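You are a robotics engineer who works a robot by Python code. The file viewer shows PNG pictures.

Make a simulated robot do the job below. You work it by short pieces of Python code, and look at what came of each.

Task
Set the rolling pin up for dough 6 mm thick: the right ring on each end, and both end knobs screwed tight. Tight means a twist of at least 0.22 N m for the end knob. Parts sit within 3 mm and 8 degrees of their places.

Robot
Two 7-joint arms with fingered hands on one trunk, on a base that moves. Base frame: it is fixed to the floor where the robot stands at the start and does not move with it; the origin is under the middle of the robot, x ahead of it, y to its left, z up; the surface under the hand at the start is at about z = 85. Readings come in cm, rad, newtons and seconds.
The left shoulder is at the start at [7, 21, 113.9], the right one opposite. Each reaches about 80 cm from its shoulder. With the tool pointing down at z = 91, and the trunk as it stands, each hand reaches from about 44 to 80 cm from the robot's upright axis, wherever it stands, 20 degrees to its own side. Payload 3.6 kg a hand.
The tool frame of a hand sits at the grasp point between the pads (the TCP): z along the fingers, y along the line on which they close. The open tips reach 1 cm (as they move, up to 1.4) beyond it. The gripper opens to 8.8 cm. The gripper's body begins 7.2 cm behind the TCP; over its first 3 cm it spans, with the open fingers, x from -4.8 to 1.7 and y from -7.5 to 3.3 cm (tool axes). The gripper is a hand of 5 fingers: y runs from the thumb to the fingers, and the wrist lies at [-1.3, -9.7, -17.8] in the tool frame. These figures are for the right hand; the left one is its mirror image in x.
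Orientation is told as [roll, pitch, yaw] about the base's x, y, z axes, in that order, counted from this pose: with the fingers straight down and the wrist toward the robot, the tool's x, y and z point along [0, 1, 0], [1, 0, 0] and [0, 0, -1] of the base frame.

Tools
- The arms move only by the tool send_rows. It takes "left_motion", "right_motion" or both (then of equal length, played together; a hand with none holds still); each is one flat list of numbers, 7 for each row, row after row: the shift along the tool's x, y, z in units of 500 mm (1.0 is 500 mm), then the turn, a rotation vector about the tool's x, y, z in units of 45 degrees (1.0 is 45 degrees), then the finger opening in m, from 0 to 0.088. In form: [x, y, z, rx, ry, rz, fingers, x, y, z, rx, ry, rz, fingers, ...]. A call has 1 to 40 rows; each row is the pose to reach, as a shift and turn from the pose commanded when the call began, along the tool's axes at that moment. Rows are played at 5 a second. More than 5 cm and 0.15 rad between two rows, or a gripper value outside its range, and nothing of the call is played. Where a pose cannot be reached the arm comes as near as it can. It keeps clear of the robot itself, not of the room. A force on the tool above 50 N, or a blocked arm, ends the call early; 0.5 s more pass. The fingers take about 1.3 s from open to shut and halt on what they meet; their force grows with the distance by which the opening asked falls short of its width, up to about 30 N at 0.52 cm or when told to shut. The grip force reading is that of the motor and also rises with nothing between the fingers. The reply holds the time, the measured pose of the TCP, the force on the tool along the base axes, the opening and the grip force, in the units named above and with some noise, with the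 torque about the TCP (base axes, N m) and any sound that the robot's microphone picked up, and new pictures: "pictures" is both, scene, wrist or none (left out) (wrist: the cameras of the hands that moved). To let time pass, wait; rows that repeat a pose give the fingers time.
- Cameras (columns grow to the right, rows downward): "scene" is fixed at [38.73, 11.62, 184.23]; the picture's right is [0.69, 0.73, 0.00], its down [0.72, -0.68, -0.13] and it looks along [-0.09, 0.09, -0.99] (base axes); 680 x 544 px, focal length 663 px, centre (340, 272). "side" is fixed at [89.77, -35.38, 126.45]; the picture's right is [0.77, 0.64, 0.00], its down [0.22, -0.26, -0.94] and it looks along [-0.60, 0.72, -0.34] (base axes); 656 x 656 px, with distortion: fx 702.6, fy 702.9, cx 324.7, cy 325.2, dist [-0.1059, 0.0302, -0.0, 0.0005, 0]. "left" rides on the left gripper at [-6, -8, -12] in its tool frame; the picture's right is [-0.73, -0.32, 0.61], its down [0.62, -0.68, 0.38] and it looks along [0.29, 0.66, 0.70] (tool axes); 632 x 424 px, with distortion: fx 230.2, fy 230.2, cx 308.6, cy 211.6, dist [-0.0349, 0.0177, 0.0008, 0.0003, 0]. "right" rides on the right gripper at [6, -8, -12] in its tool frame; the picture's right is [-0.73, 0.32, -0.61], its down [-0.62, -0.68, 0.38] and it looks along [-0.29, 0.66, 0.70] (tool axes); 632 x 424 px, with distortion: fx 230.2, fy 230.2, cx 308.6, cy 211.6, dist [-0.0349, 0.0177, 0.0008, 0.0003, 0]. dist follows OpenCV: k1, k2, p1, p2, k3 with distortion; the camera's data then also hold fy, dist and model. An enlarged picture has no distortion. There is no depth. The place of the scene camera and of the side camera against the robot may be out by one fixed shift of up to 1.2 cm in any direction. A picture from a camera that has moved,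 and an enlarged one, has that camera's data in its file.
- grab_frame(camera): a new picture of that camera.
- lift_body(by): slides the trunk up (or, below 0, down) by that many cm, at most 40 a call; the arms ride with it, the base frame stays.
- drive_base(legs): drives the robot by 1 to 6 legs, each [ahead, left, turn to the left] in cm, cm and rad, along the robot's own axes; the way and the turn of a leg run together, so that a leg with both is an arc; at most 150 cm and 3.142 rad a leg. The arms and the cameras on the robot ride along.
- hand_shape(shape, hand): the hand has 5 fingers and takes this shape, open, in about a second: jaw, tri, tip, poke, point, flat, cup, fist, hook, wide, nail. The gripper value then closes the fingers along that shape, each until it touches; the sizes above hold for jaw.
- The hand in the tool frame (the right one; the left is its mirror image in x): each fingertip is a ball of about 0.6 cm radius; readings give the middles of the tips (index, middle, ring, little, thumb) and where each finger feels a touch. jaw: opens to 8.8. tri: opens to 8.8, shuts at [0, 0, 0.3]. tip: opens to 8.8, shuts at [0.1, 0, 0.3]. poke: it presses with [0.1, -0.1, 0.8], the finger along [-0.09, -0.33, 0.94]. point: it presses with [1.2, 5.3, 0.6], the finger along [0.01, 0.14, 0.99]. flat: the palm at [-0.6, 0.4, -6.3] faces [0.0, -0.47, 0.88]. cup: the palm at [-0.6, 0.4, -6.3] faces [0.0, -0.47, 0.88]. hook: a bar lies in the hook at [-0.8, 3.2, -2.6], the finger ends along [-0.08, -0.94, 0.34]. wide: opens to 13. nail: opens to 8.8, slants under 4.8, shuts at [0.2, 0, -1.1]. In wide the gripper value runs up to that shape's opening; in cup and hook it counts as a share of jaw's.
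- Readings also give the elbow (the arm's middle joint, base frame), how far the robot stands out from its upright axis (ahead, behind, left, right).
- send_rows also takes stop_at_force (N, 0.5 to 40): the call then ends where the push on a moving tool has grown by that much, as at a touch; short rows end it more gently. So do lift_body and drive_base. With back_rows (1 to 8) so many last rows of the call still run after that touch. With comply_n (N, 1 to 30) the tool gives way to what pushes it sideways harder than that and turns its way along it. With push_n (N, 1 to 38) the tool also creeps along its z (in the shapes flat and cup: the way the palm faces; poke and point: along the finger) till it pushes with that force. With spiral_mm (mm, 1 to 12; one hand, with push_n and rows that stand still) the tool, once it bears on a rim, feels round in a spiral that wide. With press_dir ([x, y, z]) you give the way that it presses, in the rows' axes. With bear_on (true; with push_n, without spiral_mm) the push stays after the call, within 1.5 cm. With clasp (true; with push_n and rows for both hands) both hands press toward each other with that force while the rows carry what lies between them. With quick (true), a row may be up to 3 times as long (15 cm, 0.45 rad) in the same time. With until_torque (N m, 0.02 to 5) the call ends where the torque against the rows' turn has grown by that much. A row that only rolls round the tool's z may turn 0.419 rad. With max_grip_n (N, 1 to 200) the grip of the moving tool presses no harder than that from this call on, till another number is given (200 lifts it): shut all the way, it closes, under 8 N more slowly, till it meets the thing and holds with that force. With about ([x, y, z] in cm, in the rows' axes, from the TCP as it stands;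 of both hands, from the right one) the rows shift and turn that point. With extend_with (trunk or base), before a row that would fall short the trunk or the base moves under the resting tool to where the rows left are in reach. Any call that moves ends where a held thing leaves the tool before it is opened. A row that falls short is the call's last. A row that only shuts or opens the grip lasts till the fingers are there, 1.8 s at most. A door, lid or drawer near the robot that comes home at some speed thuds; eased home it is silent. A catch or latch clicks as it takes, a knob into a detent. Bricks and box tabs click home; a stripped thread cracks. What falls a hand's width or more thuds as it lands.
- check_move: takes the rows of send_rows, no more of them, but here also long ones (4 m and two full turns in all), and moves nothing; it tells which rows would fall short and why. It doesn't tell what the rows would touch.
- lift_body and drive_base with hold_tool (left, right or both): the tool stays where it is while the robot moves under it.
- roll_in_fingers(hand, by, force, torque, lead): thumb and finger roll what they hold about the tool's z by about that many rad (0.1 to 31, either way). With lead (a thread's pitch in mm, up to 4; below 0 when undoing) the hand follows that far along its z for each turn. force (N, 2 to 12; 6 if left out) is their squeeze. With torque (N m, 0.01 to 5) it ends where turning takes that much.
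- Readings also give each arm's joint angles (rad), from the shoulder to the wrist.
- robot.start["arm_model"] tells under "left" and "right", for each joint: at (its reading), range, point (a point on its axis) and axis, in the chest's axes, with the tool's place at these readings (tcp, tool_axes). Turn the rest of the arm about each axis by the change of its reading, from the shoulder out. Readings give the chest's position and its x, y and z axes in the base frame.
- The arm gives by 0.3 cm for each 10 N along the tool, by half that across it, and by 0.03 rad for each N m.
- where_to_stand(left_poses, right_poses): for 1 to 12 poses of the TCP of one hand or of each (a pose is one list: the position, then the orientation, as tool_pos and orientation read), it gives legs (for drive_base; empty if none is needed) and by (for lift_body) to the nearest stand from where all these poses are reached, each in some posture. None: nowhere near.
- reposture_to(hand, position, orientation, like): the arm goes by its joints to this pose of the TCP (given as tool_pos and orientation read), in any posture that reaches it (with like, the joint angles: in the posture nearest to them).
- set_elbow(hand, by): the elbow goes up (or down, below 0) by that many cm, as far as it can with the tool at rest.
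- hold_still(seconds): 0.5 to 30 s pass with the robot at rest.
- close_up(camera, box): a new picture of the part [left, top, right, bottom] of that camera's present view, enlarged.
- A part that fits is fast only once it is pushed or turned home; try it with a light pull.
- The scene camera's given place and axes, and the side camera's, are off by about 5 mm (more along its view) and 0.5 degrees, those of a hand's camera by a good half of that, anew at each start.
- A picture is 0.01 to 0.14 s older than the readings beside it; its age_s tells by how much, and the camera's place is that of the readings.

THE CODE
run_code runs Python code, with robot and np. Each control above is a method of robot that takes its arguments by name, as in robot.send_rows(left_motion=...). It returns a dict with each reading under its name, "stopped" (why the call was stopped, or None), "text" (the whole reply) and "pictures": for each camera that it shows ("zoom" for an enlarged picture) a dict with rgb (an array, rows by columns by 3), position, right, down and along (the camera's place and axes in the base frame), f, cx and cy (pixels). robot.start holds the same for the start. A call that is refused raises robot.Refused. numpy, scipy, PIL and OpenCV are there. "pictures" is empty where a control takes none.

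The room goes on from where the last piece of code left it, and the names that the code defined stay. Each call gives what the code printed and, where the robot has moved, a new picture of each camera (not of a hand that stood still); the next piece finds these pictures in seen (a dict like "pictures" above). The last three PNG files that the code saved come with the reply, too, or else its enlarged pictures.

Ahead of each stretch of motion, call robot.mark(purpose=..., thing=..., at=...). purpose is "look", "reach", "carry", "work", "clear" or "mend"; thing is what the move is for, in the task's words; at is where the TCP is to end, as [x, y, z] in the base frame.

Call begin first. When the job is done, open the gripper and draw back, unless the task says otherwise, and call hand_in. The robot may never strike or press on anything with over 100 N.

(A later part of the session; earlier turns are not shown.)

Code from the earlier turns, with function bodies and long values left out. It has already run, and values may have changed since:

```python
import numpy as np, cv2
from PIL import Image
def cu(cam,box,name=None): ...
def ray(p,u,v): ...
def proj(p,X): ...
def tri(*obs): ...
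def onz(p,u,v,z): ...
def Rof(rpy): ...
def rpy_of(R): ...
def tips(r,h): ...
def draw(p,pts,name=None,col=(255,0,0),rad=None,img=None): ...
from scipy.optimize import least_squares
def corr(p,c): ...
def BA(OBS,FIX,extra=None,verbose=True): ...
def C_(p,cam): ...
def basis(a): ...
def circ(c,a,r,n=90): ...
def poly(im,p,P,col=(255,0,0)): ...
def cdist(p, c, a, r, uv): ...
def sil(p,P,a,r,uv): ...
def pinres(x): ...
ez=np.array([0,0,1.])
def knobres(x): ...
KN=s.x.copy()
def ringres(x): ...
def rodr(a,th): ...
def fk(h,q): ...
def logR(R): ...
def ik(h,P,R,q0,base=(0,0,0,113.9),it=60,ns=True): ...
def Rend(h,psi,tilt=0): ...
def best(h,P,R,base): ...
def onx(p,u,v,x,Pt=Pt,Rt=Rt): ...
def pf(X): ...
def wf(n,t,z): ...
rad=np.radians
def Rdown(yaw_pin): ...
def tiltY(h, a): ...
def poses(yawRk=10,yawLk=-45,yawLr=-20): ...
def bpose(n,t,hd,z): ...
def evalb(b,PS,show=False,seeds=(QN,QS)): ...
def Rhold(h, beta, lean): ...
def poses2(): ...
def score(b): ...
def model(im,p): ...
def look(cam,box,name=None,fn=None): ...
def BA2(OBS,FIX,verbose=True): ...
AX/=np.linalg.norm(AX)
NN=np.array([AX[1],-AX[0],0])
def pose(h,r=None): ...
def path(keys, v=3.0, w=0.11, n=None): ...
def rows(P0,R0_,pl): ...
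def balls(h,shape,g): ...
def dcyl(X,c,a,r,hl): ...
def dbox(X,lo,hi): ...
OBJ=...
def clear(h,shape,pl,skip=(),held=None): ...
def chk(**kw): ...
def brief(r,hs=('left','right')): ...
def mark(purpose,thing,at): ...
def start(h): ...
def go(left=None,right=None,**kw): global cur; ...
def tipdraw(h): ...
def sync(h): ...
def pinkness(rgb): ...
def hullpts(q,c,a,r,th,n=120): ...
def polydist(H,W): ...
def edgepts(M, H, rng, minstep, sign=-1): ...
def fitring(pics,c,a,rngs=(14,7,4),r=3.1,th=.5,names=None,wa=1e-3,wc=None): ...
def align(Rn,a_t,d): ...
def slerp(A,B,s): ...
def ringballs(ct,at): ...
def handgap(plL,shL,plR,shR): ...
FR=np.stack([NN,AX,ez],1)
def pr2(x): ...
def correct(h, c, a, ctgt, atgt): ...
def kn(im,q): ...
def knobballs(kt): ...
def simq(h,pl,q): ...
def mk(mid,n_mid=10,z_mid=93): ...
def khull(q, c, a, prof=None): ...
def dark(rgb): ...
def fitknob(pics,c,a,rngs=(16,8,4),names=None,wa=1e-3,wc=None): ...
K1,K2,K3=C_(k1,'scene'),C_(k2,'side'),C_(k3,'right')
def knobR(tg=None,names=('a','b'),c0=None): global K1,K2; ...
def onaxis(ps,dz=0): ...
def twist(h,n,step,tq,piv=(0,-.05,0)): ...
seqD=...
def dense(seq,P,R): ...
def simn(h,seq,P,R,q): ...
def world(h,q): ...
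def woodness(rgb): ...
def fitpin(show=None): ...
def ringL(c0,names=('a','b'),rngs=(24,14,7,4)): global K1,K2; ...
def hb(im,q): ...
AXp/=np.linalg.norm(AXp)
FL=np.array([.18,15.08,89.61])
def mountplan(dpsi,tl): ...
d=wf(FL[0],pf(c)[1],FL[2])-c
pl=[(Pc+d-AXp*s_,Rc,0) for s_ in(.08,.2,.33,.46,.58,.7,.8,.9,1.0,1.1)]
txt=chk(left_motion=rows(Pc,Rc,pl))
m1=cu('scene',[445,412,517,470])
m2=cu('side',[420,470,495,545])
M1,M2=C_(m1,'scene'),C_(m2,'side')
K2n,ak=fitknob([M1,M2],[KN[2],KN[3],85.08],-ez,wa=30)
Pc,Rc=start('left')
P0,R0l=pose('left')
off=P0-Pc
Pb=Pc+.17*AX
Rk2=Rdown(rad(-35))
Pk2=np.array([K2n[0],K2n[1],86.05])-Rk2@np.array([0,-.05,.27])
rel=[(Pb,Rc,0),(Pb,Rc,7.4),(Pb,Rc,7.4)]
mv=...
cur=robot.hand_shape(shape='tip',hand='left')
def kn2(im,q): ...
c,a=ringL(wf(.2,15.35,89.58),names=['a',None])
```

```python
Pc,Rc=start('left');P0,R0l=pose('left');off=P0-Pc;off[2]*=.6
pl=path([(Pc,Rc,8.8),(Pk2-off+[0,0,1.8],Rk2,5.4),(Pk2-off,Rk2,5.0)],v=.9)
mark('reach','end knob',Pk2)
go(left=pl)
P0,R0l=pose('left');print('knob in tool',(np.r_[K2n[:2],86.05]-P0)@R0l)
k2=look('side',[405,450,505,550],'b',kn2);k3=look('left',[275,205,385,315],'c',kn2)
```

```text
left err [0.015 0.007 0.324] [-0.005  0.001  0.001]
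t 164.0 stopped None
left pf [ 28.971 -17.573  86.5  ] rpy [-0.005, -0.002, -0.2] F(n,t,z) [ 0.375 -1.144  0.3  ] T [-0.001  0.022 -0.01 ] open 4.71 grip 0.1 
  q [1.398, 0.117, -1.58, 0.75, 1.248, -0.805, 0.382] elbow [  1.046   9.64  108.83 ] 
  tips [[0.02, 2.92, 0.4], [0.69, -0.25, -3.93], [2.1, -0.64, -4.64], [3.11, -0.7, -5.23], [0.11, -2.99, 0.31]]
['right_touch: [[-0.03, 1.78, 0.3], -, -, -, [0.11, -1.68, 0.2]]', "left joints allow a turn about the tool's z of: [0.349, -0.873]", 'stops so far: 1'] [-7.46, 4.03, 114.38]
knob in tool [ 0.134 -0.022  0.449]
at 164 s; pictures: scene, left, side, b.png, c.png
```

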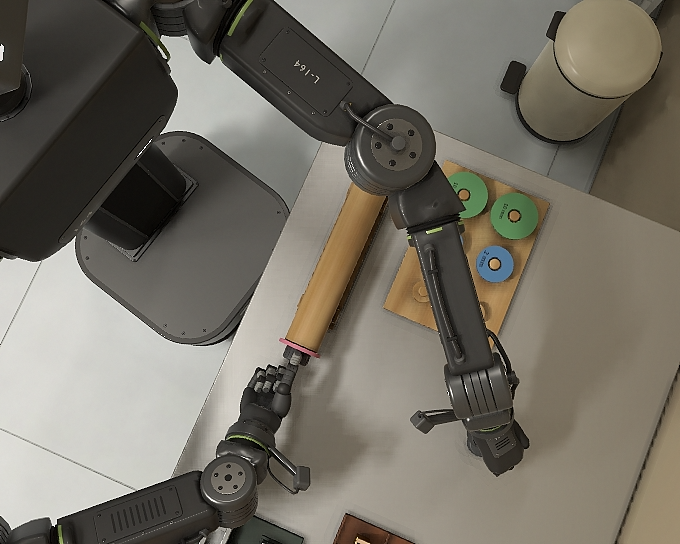

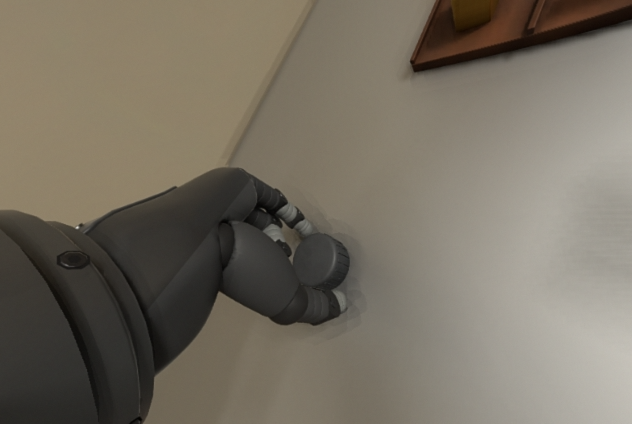

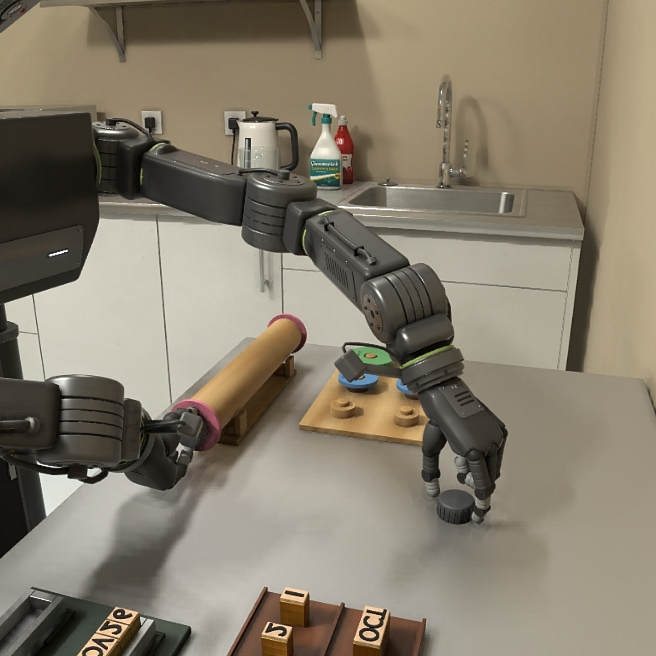

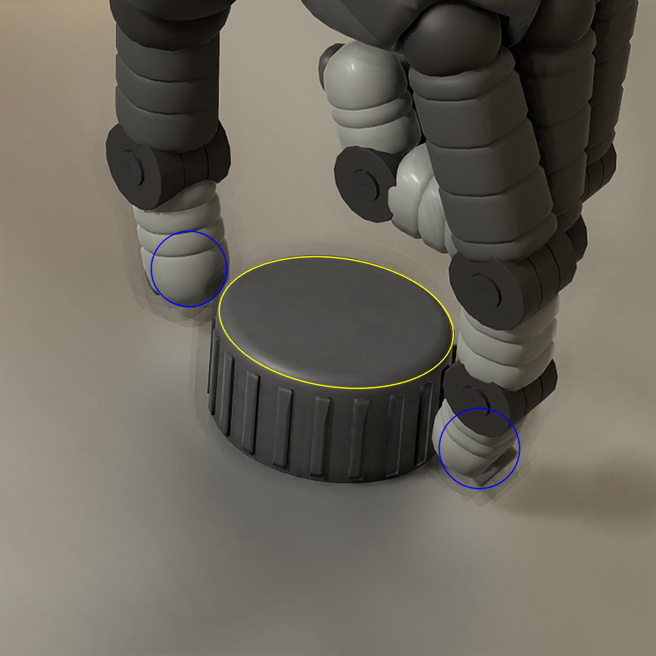

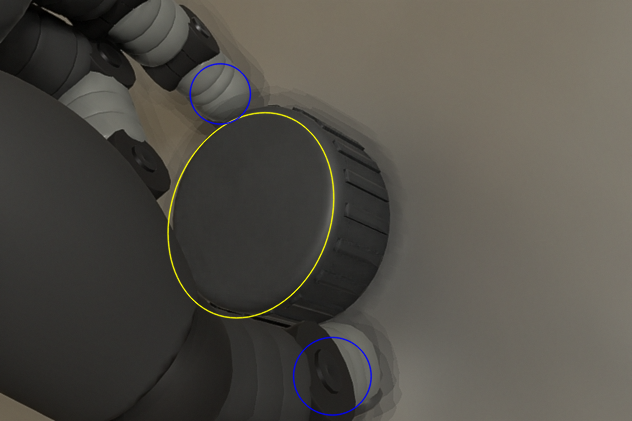

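```python
Pc,Rc=start('left');Pc=Pc+Rc@np.array([.1,0,.1])
go(left=[(Pc,Rc,4.4),(Pc,Rc,0)],max_grip_n=12)
P0,R0l=pose('left');off=P0-Pc
j2=C_(cu('side',[405,450,505,550]),'side');j1=C_(cu('left',[275,205,385,315]),'left')
ck,ak=fitknob([j2],K2n,-ez,wa=100,wc=np.diag([3,3,100.]));print((ck-P0)@R0l)
ckh,akh=fitknob([j1],ck,-ez,wa=100,wc=np.diag([3,3,3.]),names=['a']);print((ckh-P0)@R0l,akh@R0l)
kt2=(ck-P0)@R0l
for ps in(-45,-40,-35,-30,-20):
    Rs2=Rend('left',rad(ps));Ps2=wf(.22,17.7,89.75)-Rs2@kt2
    pl=path([(Pc,Rc,0),(Pc+[0,0,3.5],Rc,0),(wf(22,-3,96),slerp(Rc,Rs2,.2),0),(wf(9,17,96),slerp(Rc,Rs2,.65),0),(Ps2+1.6*AX+1*NN+[0,0,1.5],slerp(Rc,Rs2,.95),0),(Ps2,Rs2,0)],v=3.2,w=.12)
    tail=[(wf(.22,17,89.6),Rend('left',rad(p_)),0) for p_ in(ps,-10,15)]
    print(ps,len(pl),clear('left','tip',[(P,R,3.6) for P,R,g in pl[2:]],skip=('k2',),held=knobballs(kt2)),chk(left_motion=rows(Pc,Rc,pl+tail)).split('\n')[0][:200])
```

```text
left err [-0.087 -0.025 -0.04 ] [ 0.001 -0.001  0.   ]
t 165.9 stopped None
left pf [ 28.941 -17.516  86.36 ] rpy [-0.004, -0.002, -0.2] F(n,t,z) [ 0.108  0.498 -0.3  ] T [ 0.001 -0.022 -0.02 ] open 2.94 grip 11.5 
  q [1.396, 0.117, -1.58, 0.745, 1.248, -0.803, 0.377] elbow [  0.891   9.784 108.83 ] 
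  tips [[0.11, 2.01, 0.29], [0.68, -0.31, -4.61], [2.08, -0.58, -5.08], [3.06, -0.7, -5.61], [0.0, -2.18, 0.17]]
['left_touch: [[-0.01, 1.66, 0.23], -, -, -, [0.11, -1.84, 0.26]]', 'right_touch: [[0.02, 1.77, 0.3], -, -, -, [0.23, -1.69, 0.2]]', "left joints allow a turn about the tool's z of: [0.349, -0.873]", 'stops so far: 1'] [-7.46, 4.03, 114.38]
 pts 98 inl 88 med 0.72
[ 0.276 -0.056  1.27 ]
 pts 89 inl 87 med 0.31
[-0.043 -0.114  1.175] [ 0.03  -0.007  1.   ]
-45 29 {'stud': (1.3, 26, 22), 'table': (0.88, 26, 7), 'ringL': (2.15, 26, 19), 'pin': (2.7, 26, 18)} left hand would fall short: row 20, 21, 22, 23, 24, 25, 26, 27 (row 20: joint 3, 6 at its end (1 is at the shoulder); short by 0.7 cm and 0.052 rad; another posture of the arm reaches the last pose; w
-40 29 {'table': (0.78, 26, 7), 'stud': (1.31, 26, 22), 'ringL': (2.15, 26, 22), 'pin': (2.7, 26, 19)} left hand would fall short: row 22, 23, 24, 25, 26 (row 22: joint 3, 6 at its end (1 is at the shoulder); short by 0.8 cm and 0.052 rad; another posture of the arm reaches the last pose; with extend_w
-35 29 {'table': (0.7, 26, 7), 'stud': (1.31, 26, 22), 'ringL': (2.15, 26, 18), 'pin': (2.7, 26, 18)} every row is in reach
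-30 28 {'stud': (1.31, 25, 21), 'table': (0.65, 25, 7), 'ringL': (2.15, 25, 18), 'pin': (2.7, 25, 18)} every row is in reach
-20 27 {'stud': (1.3, 24, 21), 'table': (0.61, 24, 7), 'ringL': (2.15, 24, 24), 'pin': (2.7, 24, 17)} every row is in reach
at 166 s; pictures: scene, left, side, a.png
```

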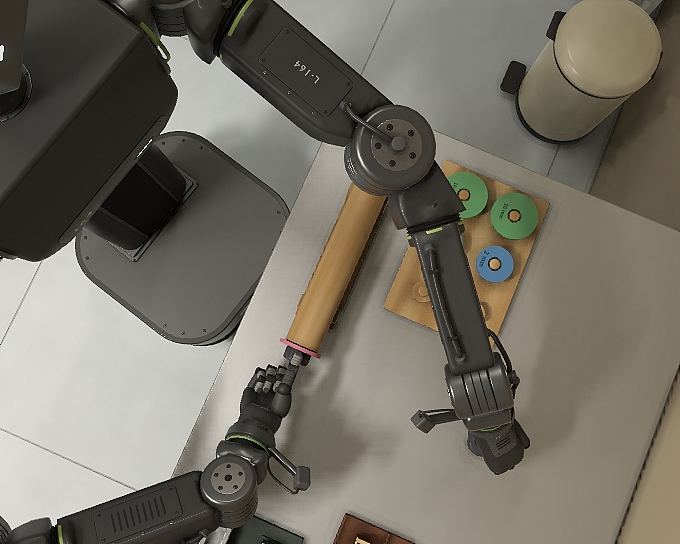

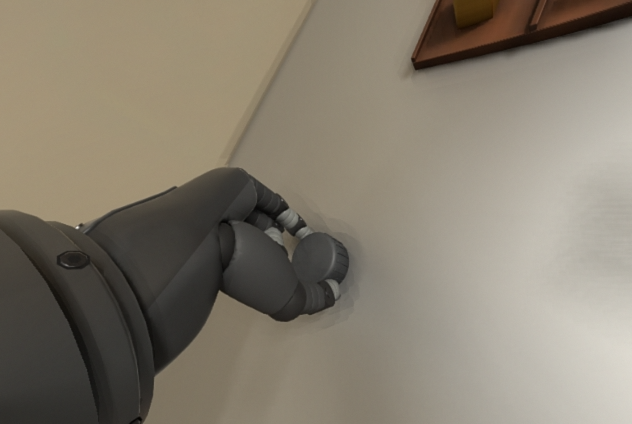

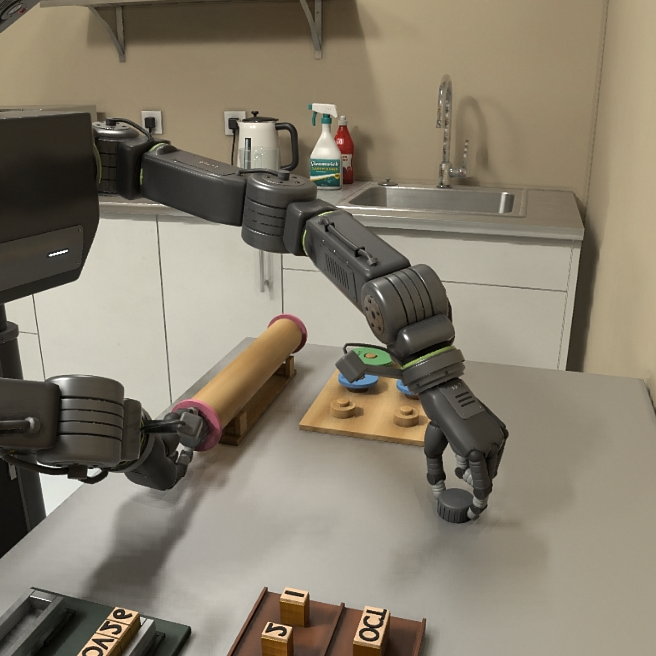

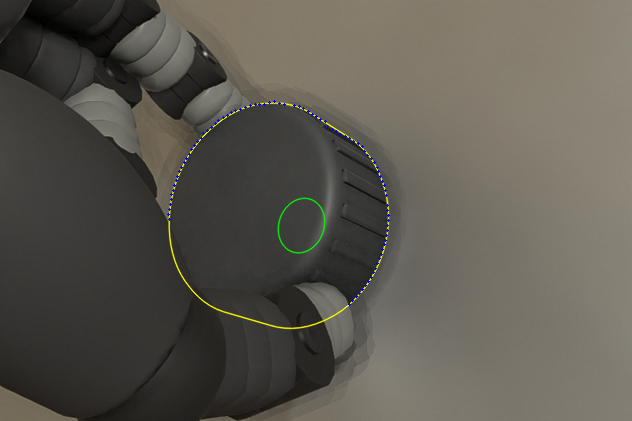

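```python
kt2=np.array([.13,-.07,1.27])
Rs2=align(Rend('left',rad(-25)),ez,-AXp);Ps2=wf(.22,17.75,89.75)-Rs2@kt2
pl=path([(Pc,Rc,0),(Pc+[0,0,3.5],Rc,0),(wf(22,-3,96),slerp(Rc,Rs2,.2),0),(wf(9,17,96),slerp(Rc,Rs2,.65),0),(Ps2+1.6*AX+1*NN+[0,0,1.5],slerp(Rc,Rs2,.95),0),(Ps2,Rs2,0)],v=3.0,w=.115)
txt=chk(left_motion=rows(Pc,Rc,pl+[(wf(.22,17,89.6),Rend('left',rad(p_)),0) for p_ in(-25,-10,15)]));print(len(pl),txt.split('\n')[0])
def knobL(c0=None,names=('a','b'),wa=1e-3):
    global K1,K2,K3
    K1,K2,K3=C_(cu('scene',[355,112,425,168]),'scene'),C_(cu('side',[255,295,325,365]),'side'),C_(cu('left',[275,195,405,305]),'left');P0,R0l=pose('left')
    cr,ar=fitring([K1,K2],wf(.2,15.35,89.58),-AX,rngs=(16,8,4));print('ring',pf(cr),ar@FR)
    c,a=fitknob([K1],P0+R0l@kt2 if c0 is None else c0,R0l[:,2],names=[names[0]],wc=np.diag([0,0,20.]),wa=wa);print('knob scene',pf(c),a@FR,'tool',(c-P0)@R0l,a@R0l,'gap',(c-cr)@AX-.25)
    crh,arh=fitring([K3],cr,-AX,rngs=(24,14,7,4));ch,ah=fitknob([K3],c+crh-cr,a,names=[names[1]],wa=20);print('hc ring',pf(crh),arh@FR,'hc knob',pf(ch),ah@FR,'knob-ring',(ch-crh)@FR)
    return c,a,cr,ch-crh
if txt.startswith('every'):
    mark('carry','end knob',Ps2);go(left=pl);OBJ.pop('k2',None)
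    c,a,cr,dh=knobL();Image.fromarray(K2['rgb']).save('c.png')
```

```text
29 every row is in reach
left err [-0.047 -0.057 -0.142] [-0.    -0.005 -0.003]
t 173.3 stopped None
left pf [ 0.269 18.963 89.49 ] rpy [1.571, 1.139, -2.74] F(n,t,z) [-0.371 -0.602 -0.8  ] T [ 0.005 -0.013 -0.02 ] open 2.93 grip 12.2 
  q [1.267, 1.637, -1.787, 1.85, 2.548, -1.168, 1.737] elbow [-20.844  46.168 113.46 ] 
  tips [[-0.08, 2.05, 0.34], [0.69, -0.19, -4.9], [2.17, -0.51, -5.43], [3.04, -0.57, -5.81], [0.14, -2.06, 0.19]]
['left_touch: [[0.03, 1.78, 0.32], -, -, -, [0.08, -1.79, 0.26]]', 'right_touch: [[0.0, 1.81, 0.29], -, -, -, [0.18, -1.77, 0.24]]', "left joints allow a turn about the tool's z of: [1.396, -0.349]", 'stops so far: 1'] [-7.64, 4.29, 114.23]
 pts 78 inl 65 med 0.27
 pts 93 inl 61 med 0.6
ring [ 0.244 15.336 89.505] [ 0.002 -1.     0.007]
 pts 110 inl 107 med 0.24
knob scene [ 0.408 17.446 90.795] [-0.013 -1.     0.015] tool [ 0.408 -1.249  1.515] [ 0.01  -0.011  1.   ] gap 1.8606275064395916
 pts 65 inl 63 med 0.27
 pts 23 inl 22 med 0.68
hc ring [ 0.524 15.519 89.364] [-0.013 -0.999  0.038] hc knob [ 0.741 17.351 90.553] [-0.025 -1.     0.016] knob-ring [0.217 1.832 1.189]
at 173 s; pictures: scene, left, side, a.png, b.png, c.png
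```

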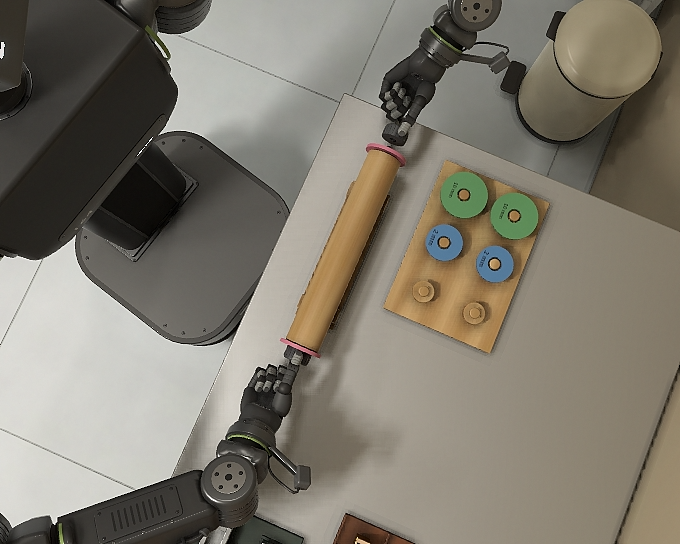

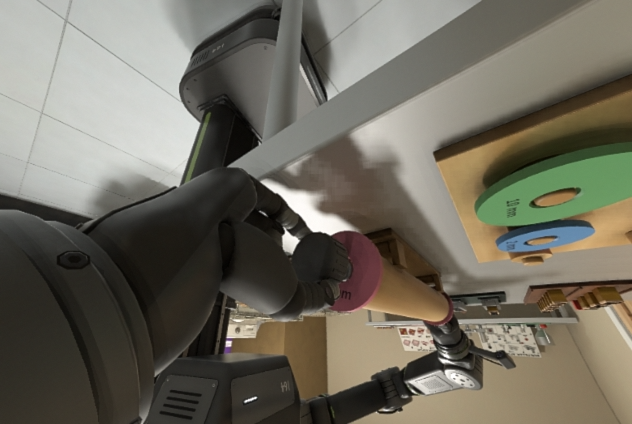

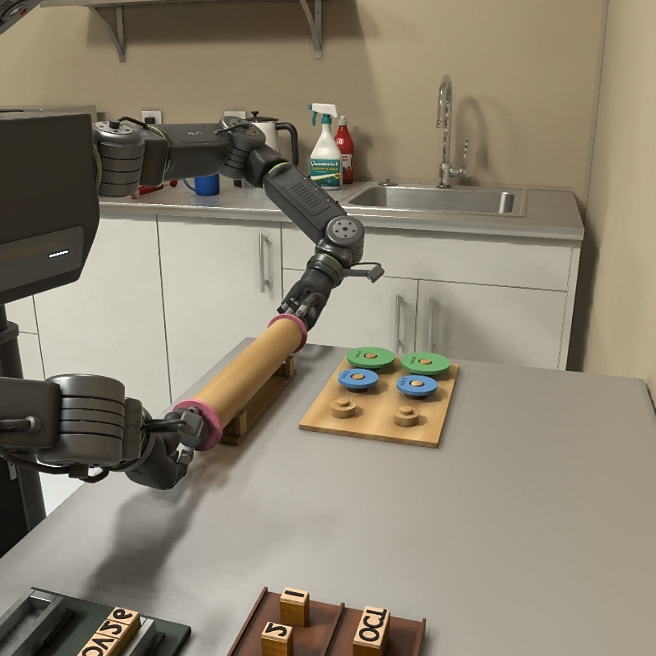

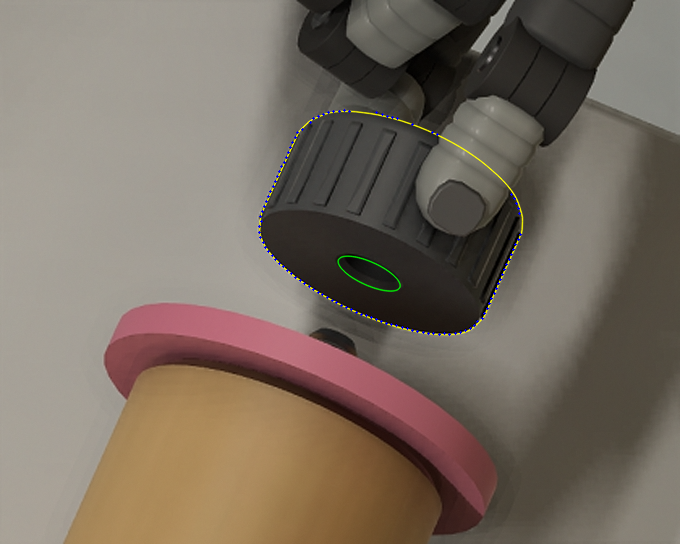

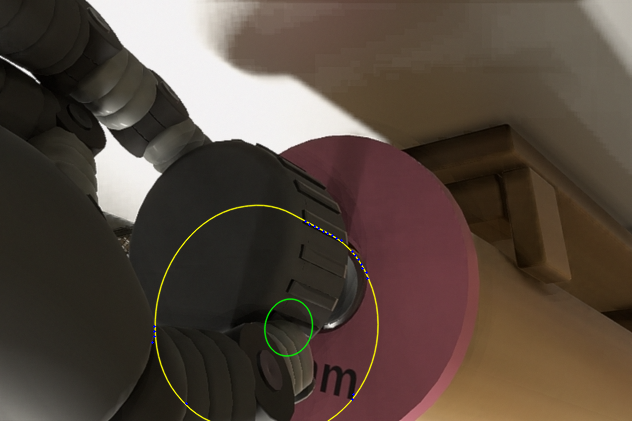

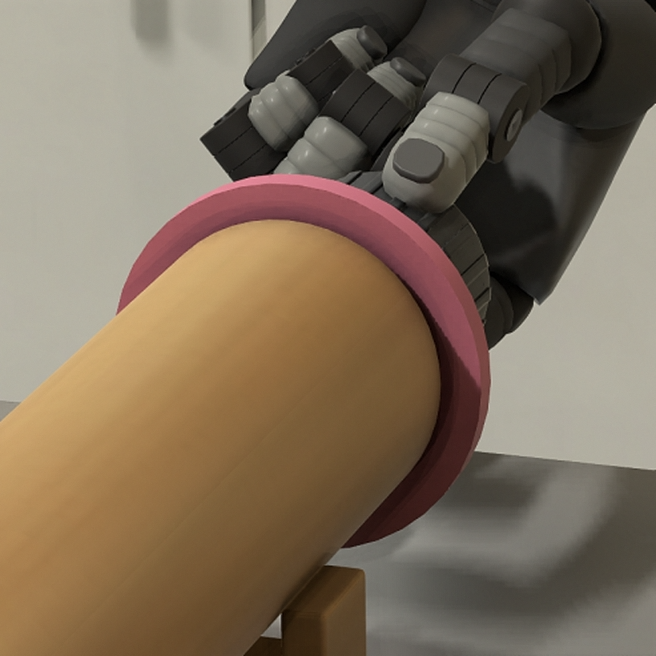

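```python
def fit3(pics,Ms,hullf,c,rngs,minstep,fs):
    c=np.array(c,float)
    for rng in rngs:
        E=[edgepts(M,hullf(q,c),rng,minstep) for q,M in zip(pics,Ms)]
        s=least_squares(lambda x:np.concatenate([polydist(hullf(q,c+x),e) for q,e in zip(pics,E) if len(e)]),np.zeros(3),loss='cauchy',f_scale=fs,x_scale=.1);c=c+s.x
    return c,[(len(e),round(float(np.median(abs(polydist(hullf(q,c),e)))),2)) for q,e in zip(pics,E) if len(e)]
def knobL(c0=None,names=('a','b','c')):
    global K1,K2,K3
    K1,K2,K3=C_(cu('scene',[355,112,425,168]),'scene'),C_(cu('side',[255,295,325,365]),'side'),C_(cu('left',[275,195,405,325]),'left');P0,R0l=pose('left')
    rh=lambda q,c:hullpts(q,c,AXp,3.1,.5)
    cr,i1=fit3([K1,K2],[pinkness(q['rgb']) for q in(K1,K2)],rh,wf(.2,15.35,89.58),(16,8,4),.05,.7)
    crh,i2=fit3([K3],[pinkness(K3['rgb'])],rh,cr,(24,14,7,4),.05,.7)
    K3=dict(K3);K3['position']=K3['position']+cr-crh
    a=R0l[:,2] if c0 is None else -AXp
    c,i3=fit3([K1,K3],[dark(q['rgb']) for q in(K1,K3)],lambda q,c:khull(q,c,a),P0+R0l@kt2 if c0 is None else c0,(20,10,5),.2,1.2)
    print('ring',pf(cr),i1,'hc shift',(cr-crh)@FR,i2);print('knob',pf(c),i3,'tool',(c-P0)@R0l,'gap',(c-cr)@AX-.25)
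    for q,nm in zip((K1,K3,K2),names or ()):
        im=np.ascontiguousarray(q['rgb'].copy());cv2.polylines(im,[(khull(q,c,a)*16).astype(np.int32)],True,(255,255,0),1,cv2.LINE_AA,4);cv2.polylines(im,[(rh(q,cr)*16).astype(np.int32)],True,(0,255,255),1,cv2.LINE_AA,4);poly(im,q,circ(c,a,.5),(0,255,0));Image.fromarray(im).save(nm+'.png')
    return c,a,cr
c,a,cr=knobL();xp=fitpin()
cj,aj=fitknob([K1,K3],c,a);print(pf(cj),aj@FR)
```

```text
ring [ 0.257 15.355 89.509] [(89, 0.73), (90, 0.83)] hc shift [-0.173  0.097  0.22 ] [(88, 0.26)]
knob [ 0.323 17.842 89.578] [(98, 0.89), (71, 1.03)] tool [-0.021 -0.106  1.121] gap 2.236902355266664
pin nR zR nL zL tL [ 0.073 89.604  0.278 89.632 15.07 ] [(50, 0.23), (66, 0.01), (59, 0.23), (73, 0.02)]
 pts 92 inl 90 med 0.28
 pts 64 inl 61 med 0.63
[ 0.316 17.872 89.612] [-0.018 -0.999  0.031]
at 173 s; pictures: a.png, b.png, c.png
```

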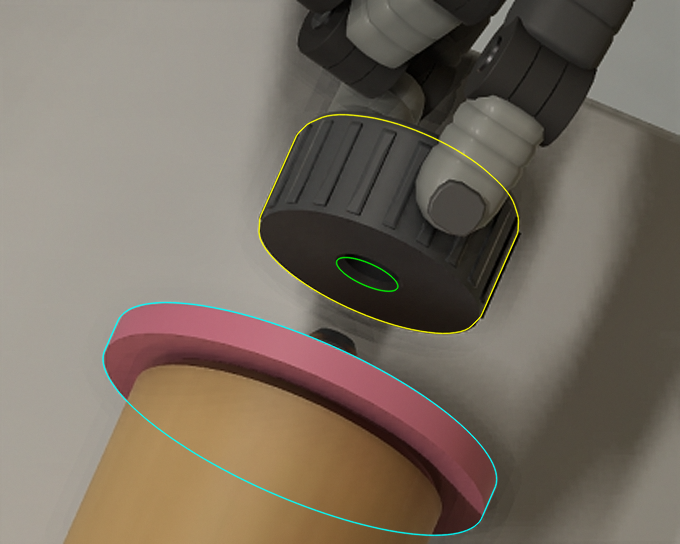

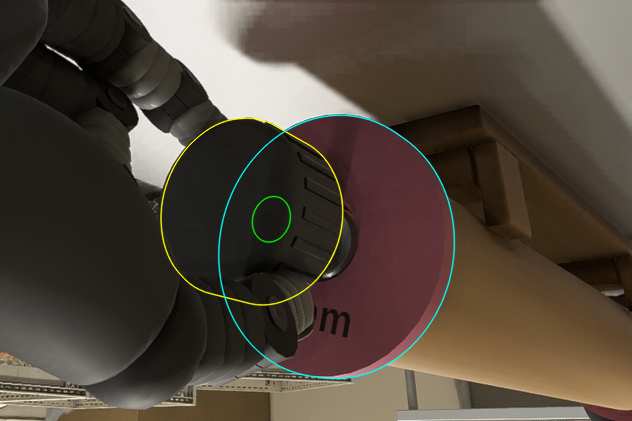

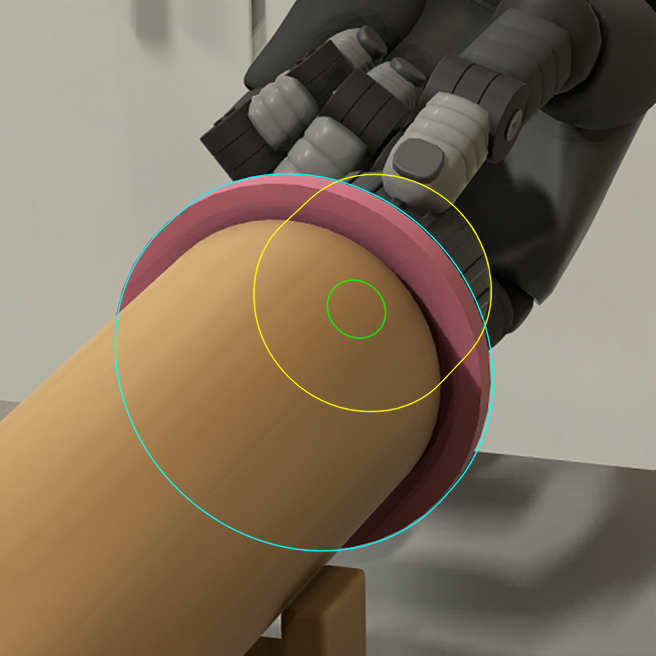

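```python
Pn,Rn=correct('left',(c+cj)/2,(a+aj)/np.linalg.norm(a+aj),wf(.285,17.86,89.585),-AXp)
pl=[(Pn-AXp*s_,Rn,0) for s_ in(.2,.45,.7,.9,1.06,1.2,1.34,1.48,1.62,1.74,1.86,1.97,2.08,2.19,2.3)]
print(chk(left_motion=rows(*start('left'),pl)).split('\n')[0])
mark('carry','end knob',Pn-AXp*1.95)
go(left=pl,stop_at_force=3);brief(cur,['right'])
kt2=np.array([-.02,-.1,1.12]);c,a,cr=knobL()
```

```text
every row is in reach
left err [-0.081  0.351 -0.17 ] [ 0.003 -0.004 -0.001]
t 177.0 stopped stopped in row 15 (left hand): the force on the tool changed by as much as was asked; the commanded pose now lies on the row's line, as far along as the tool got
left pf [ 0.178 17.072 89.47 ] rpy [1.525, 1.138, -2.773] F(n,t,z) [-0.287  0.343 -1.3  ] T [ 0.006 -0.035 -0.02 ] open 2.91 grip 12.1 
  q [1.262, 1.623, -1.77, 1.911, 2.512, -1.103, 1.81] elbow [-20.124  46.193 113.21 ] 
  tips [[-0.08, 2.05, 0.34], [0.69, -0.19, -4.9], [2.17, -0.51, -5.43], [3.04, -0.57, -5.81], [0.01, -2.07, 0.29]]
['left_touch: [[0.03, 1.78, 0.28], -, -, -, [0.14, -1.63, 0.13]]', 'right_touch: [[0.04, 1.91, 0.31], -, -, -, [0.03, -1.63, 0.22]]', "left joints allow a turn about the tool's z of: [1.396, -0.524]", 'stops so far: 1', "stopped in row 15 (left hand): the force on the tool changed by as much as was asked; the commanded pose now lies on the row's line, as far along as the tool got"] [-7.64, 4.3, 114.23]
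t 177.0 stopped stopped in row 15 (left hand): the force on the tool changed by as much as was asked; the commanded pose now lies on the row's line, as far along as the tool got
right pf [  0.011 -16.691  89.57 ] rpy [-1.586, 1.473, -2.742] F(n,t,z) [ 0.638 -1.041 -0.4  ] T [-0.094  0.008 -0.01 ] open 2.57 grip 25.5 
  q [1.311, 0.867, -1.696, 1.777, 2.3, -0.901, 1.843] elbow [-23.167 -50.285 108.02 ] 
  tips [[0.0, 2.19, 0.28], [-0.66, -0.13, -4.86], [-2.08, -0.43, -5.55], [-3.1, -0.38, -5.94], [-0.03, -1.85, 0.25]]
['left_touch: [[0.03, 1.78, 0.28], -, -, -, [0.14, -1.63, 0.13]]', 'right_touch: [[0.04, 1.91, 0.31], -, -, -, [0.03, -1.63, 0.22]]', "left joints allow a turn about the tool's z of: [1.396, -0.524]", 'stops so far: 1', "stopped in row 15 (left hand): the force on the tool changed by as much as was asked; the commanded pose now lies on the row's line, as far along as the tool got"] [-7.64, 4.3, 114.23]
ring [ 0.201 15.295 89.53 ] [(75, 0.74), (96, 0.71)] hc shift [-0.075  0.167  0.198] [(88, 0.28)]
knob [ 0.221 15.919 89.54 ] [(51, 0.37), (58, 0.85)] tool [-0.001 -0.102  1.152] gap 0.3741680538982799
at 177 s; pictures: scene, left, side, a.png, b.png, c.png
```

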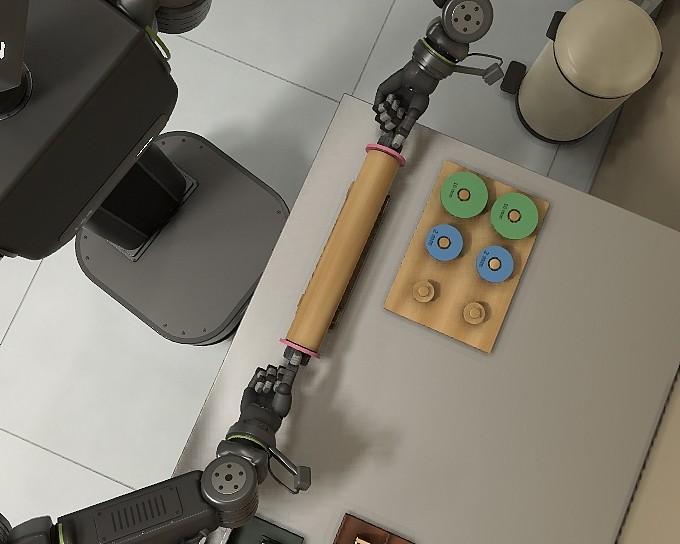

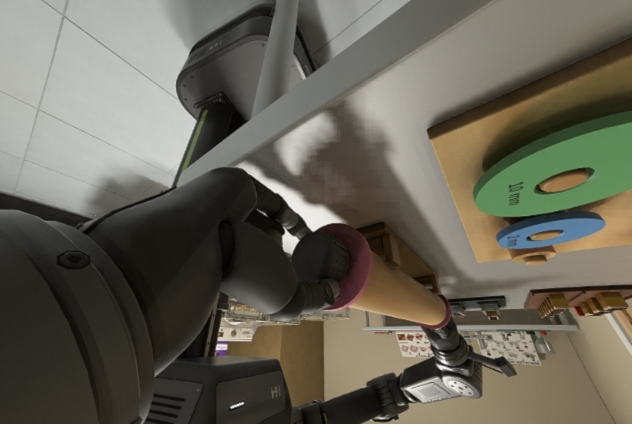

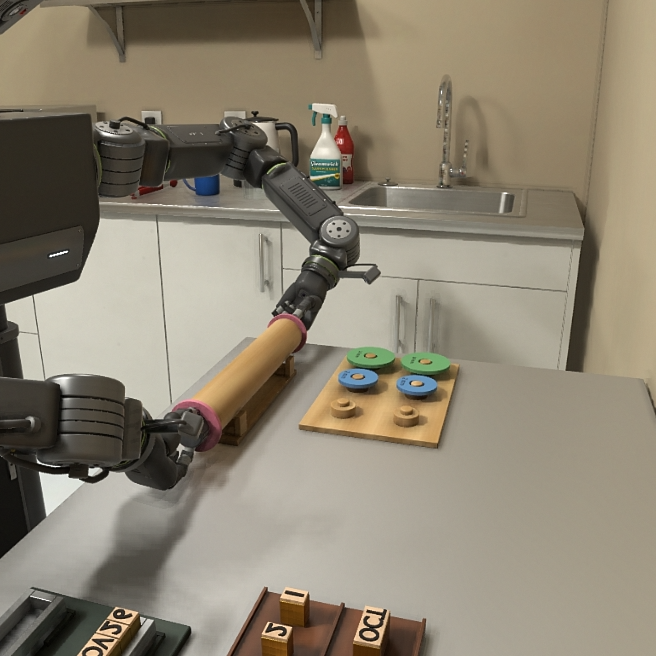

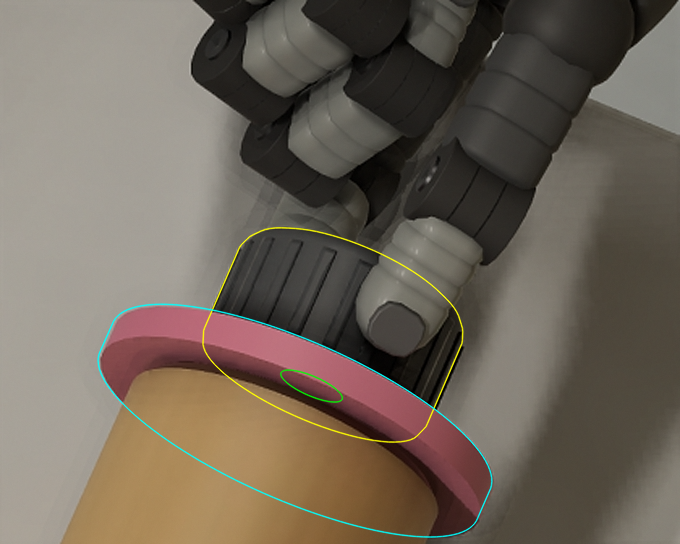

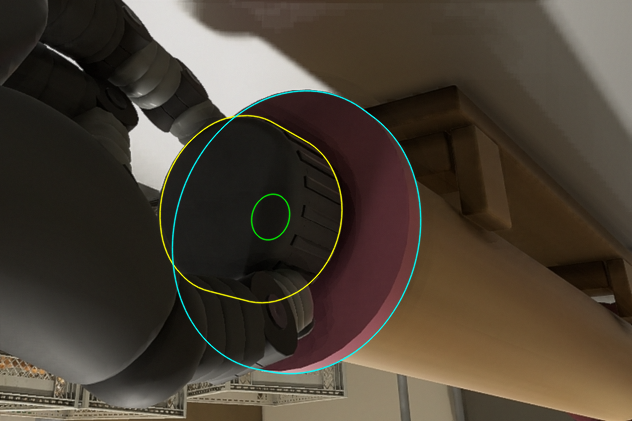

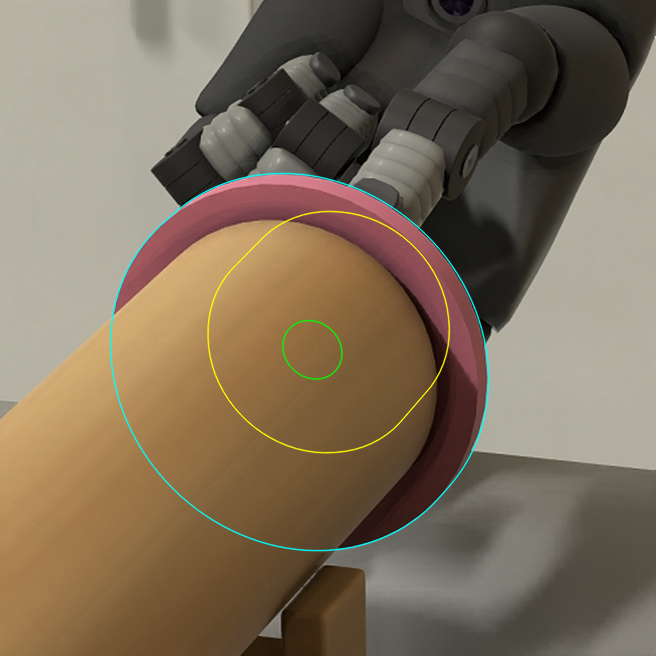

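```python
mark('work','end knob',pose('left')[0]-.25*AX)
cur=robot.roll_in_fingers(hand='left',by=12.5,lead=1.25);sync('left');brief(cur)
c,a,cr=knobL(c0=wf(.21,15.67,89.55))
```

```text
t 220.8 stopped None
left pf [ 0.194 16.684 89.63 ] rpy [1.527, 1.138, -2.771] F(n,t,z) [-0.012  0.223  1.2  ] T [ 0.035  0.006 -0.02 ] open 3.75 grip 0.0 
  q [1.26, 1.62, -1.77, 1.916, 2.512, -1.094, 1.815] elbow [-20.094  46.213 113.45 ] 
  tips [[-0.03, 2.56, 0.41], [0.7, -0.19, -4.29], [1.98, -0.55, -4.79], [3.06, -0.71, -5.3], [0.19, -2.45, 0.25]]
right pf [  0.009 -16.669  89.57 ] rpy [-1.592, 1.475, -2.751] F(n,t,z) [ 0.367 -0.16  -0.2  ] T [-0.041  0.007 -0.04 ] open 2.56 grip 25.1 
  q [1.309, 0.867, -1.696, 1.775, 2.3, -0.901, 1.841] elbow [-23.167 -50.285 108.02 ] 
  tips [[0.0, 2.19, 0.28], [-0.66, -0.13, -4.86], [-2.08, -0.43, -5.55], [-3.1, -0.38, -5.94], [0.11, -1.9, 0.17]]
['right_touch: [[-0.06, 1.72, 0.21], -, -, -, [0.11, -1.59, 0.18]]', 'stops so far: 1', 'fingers rolled: 12.497', 'strokes: 22'] [-7.64, 4.29, 114.23]
ring [ 0.174 15.34  89.52 ] [(77, 0.95), (96, 0.54)] hc shift [-0.007  0.139  0.174] [(76, 0.26)]
knob [ 0.183 15.615 89.512] [(46, 0.44), (79, 1.25)] tool [-0.03   0.094  1.07 ] gap 0.025483913296006244
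at 221 s; pictures: scene, left, side, a.png, b.png, c.png
```

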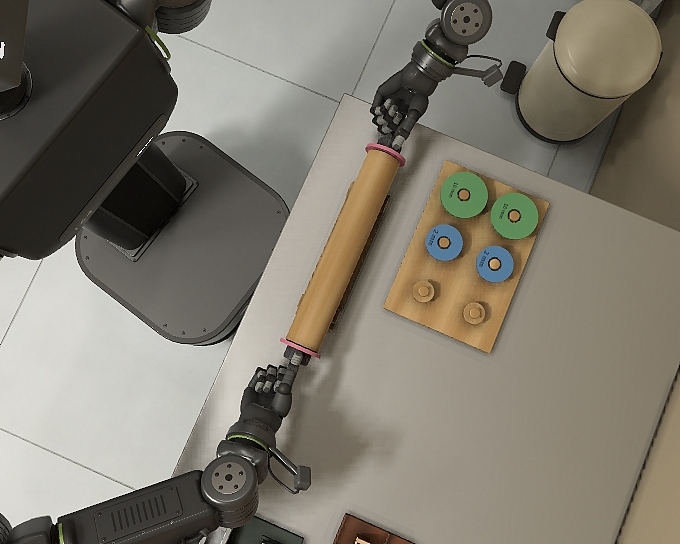

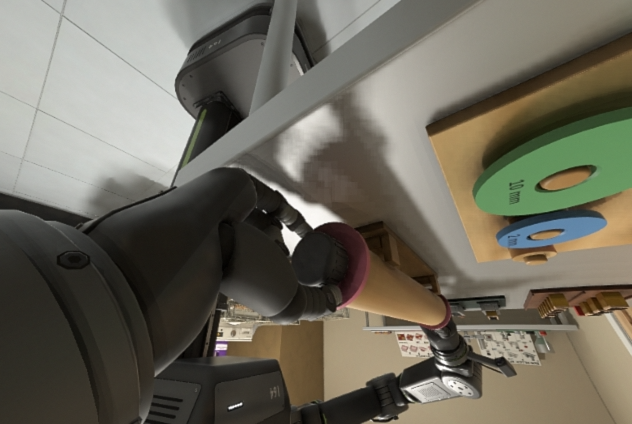

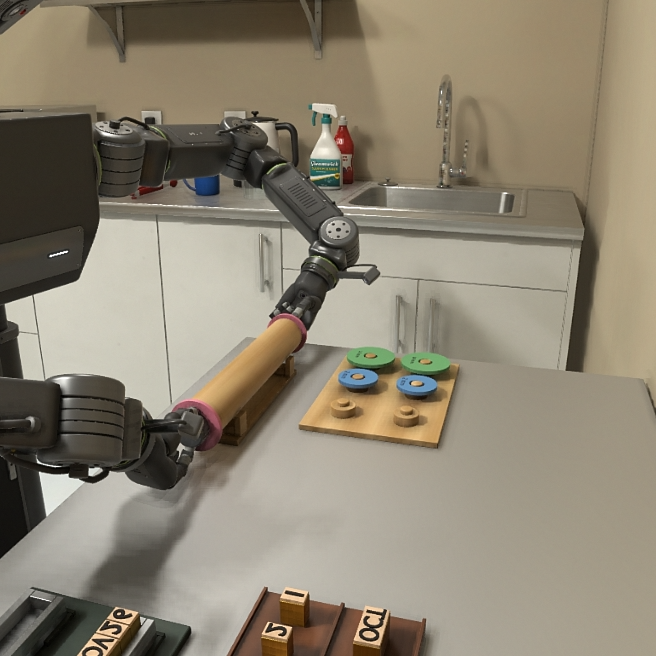

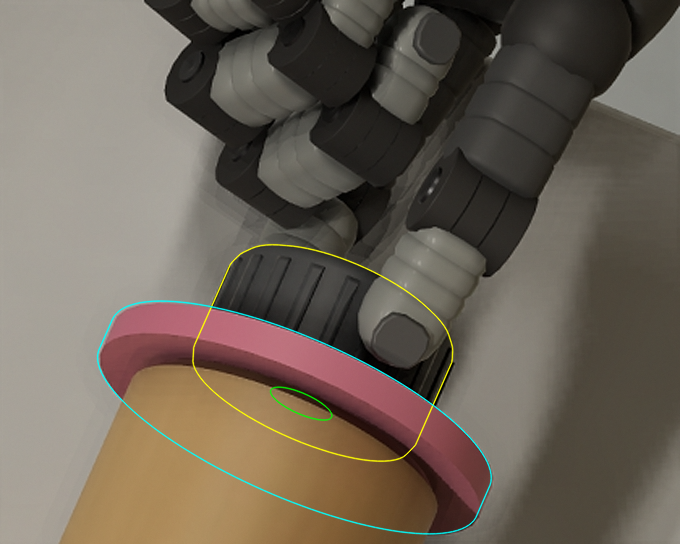

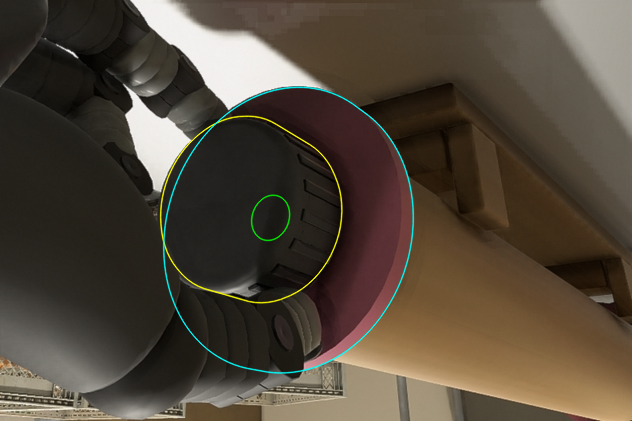

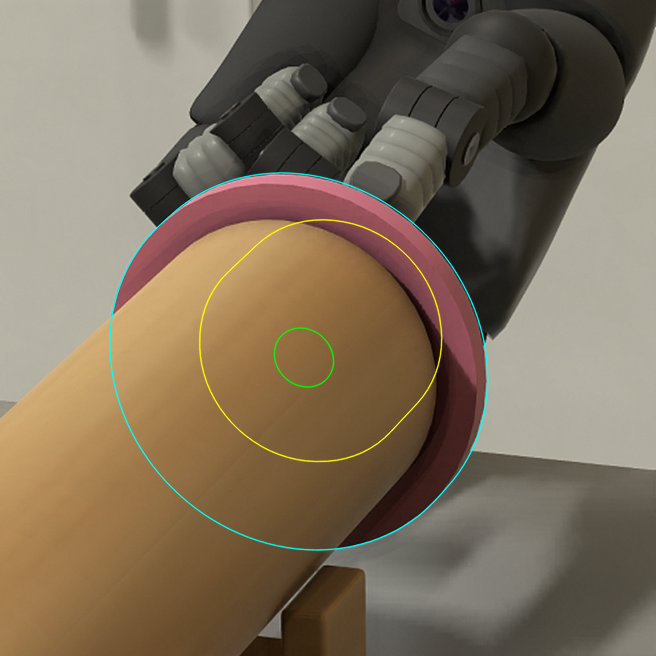

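```python
cur=robot.roll_in_fingers(hand='left',by=3.2,lead=1.25);sync('left');brief(cur)
c,a,cr=knobL(c0=wf(.2,15.6,89.55),names=('a','b'));xp=fitpin()
```

```text
t 256.4 stopped None
left pf [ 0.368 16.532 89.41 ] rpy [1.547, 1.054, -2.745] F(n,t,z) [-0.447 -0.024 -0.6  ] T [ 0.009 -0.004 -0.02 ] open 4.02 grip 0.0 
  q [1.126, 1.592, -1.642, 1.883, 2.546, -1.138, 1.862] elbow [-19.218  45.745 113.07 ] 
  tips [[0.03, 2.6, 0.24], [0.64, -0.29, -4.0], [2.16, -0.66, -4.65], [2.96, -0.66, -5.18], [-0.06, -2.72, 0.23]]
right pf [  0.    -16.665  89.54 ] rpy [-1.585, 1.473, -2.742] F(n,t,z) [0.423 0.47  0.5  ] T [-0.046  0.02   0.03 ] open 2.48 grip 25.1 
  q [1.309, 0.867, -1.696, 1.777, 2.3, -0.901, 1.843] elbow [-23.167 -50.285 108.02 ] 
  tips [[-0.2, 2.13, 0.31], [-0.66, -0.13, -4.86], [-2.08, -0.43, -5.55], [-3.1, -0.38, -5.94], [-0.06, -2.08, 0.2]]
['right_touch: [[-0.03, 1.72, 0.31], -, -, -, [-0.12, -1.74, 0.16]]', 'stops so far: 1', 'fingers rolled: 3.194', 'strokes: 6'] [-7.63, 4.31, 114.23]
ring [ 0.024 15.292 89.517] [(75, 0.81), (95, 0.63)] hc shift [0.064 0.265 0.232] [(66, 0.24)]
knob [ 0.036 15.55  89.534] [(46, 0.23), (67, 1.4)] tool [0.361 0.05  0.977] gap 0.00820721858649226
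pin nR zR nL zL tL [-0.031 89.605  0.061 89.63  15.02 ] [(51, 0.26), (67, 0.14), (65, 0.26), (73, 0.01)]
at 256 s; pictures: scene, left, side, a.png, b.png
```

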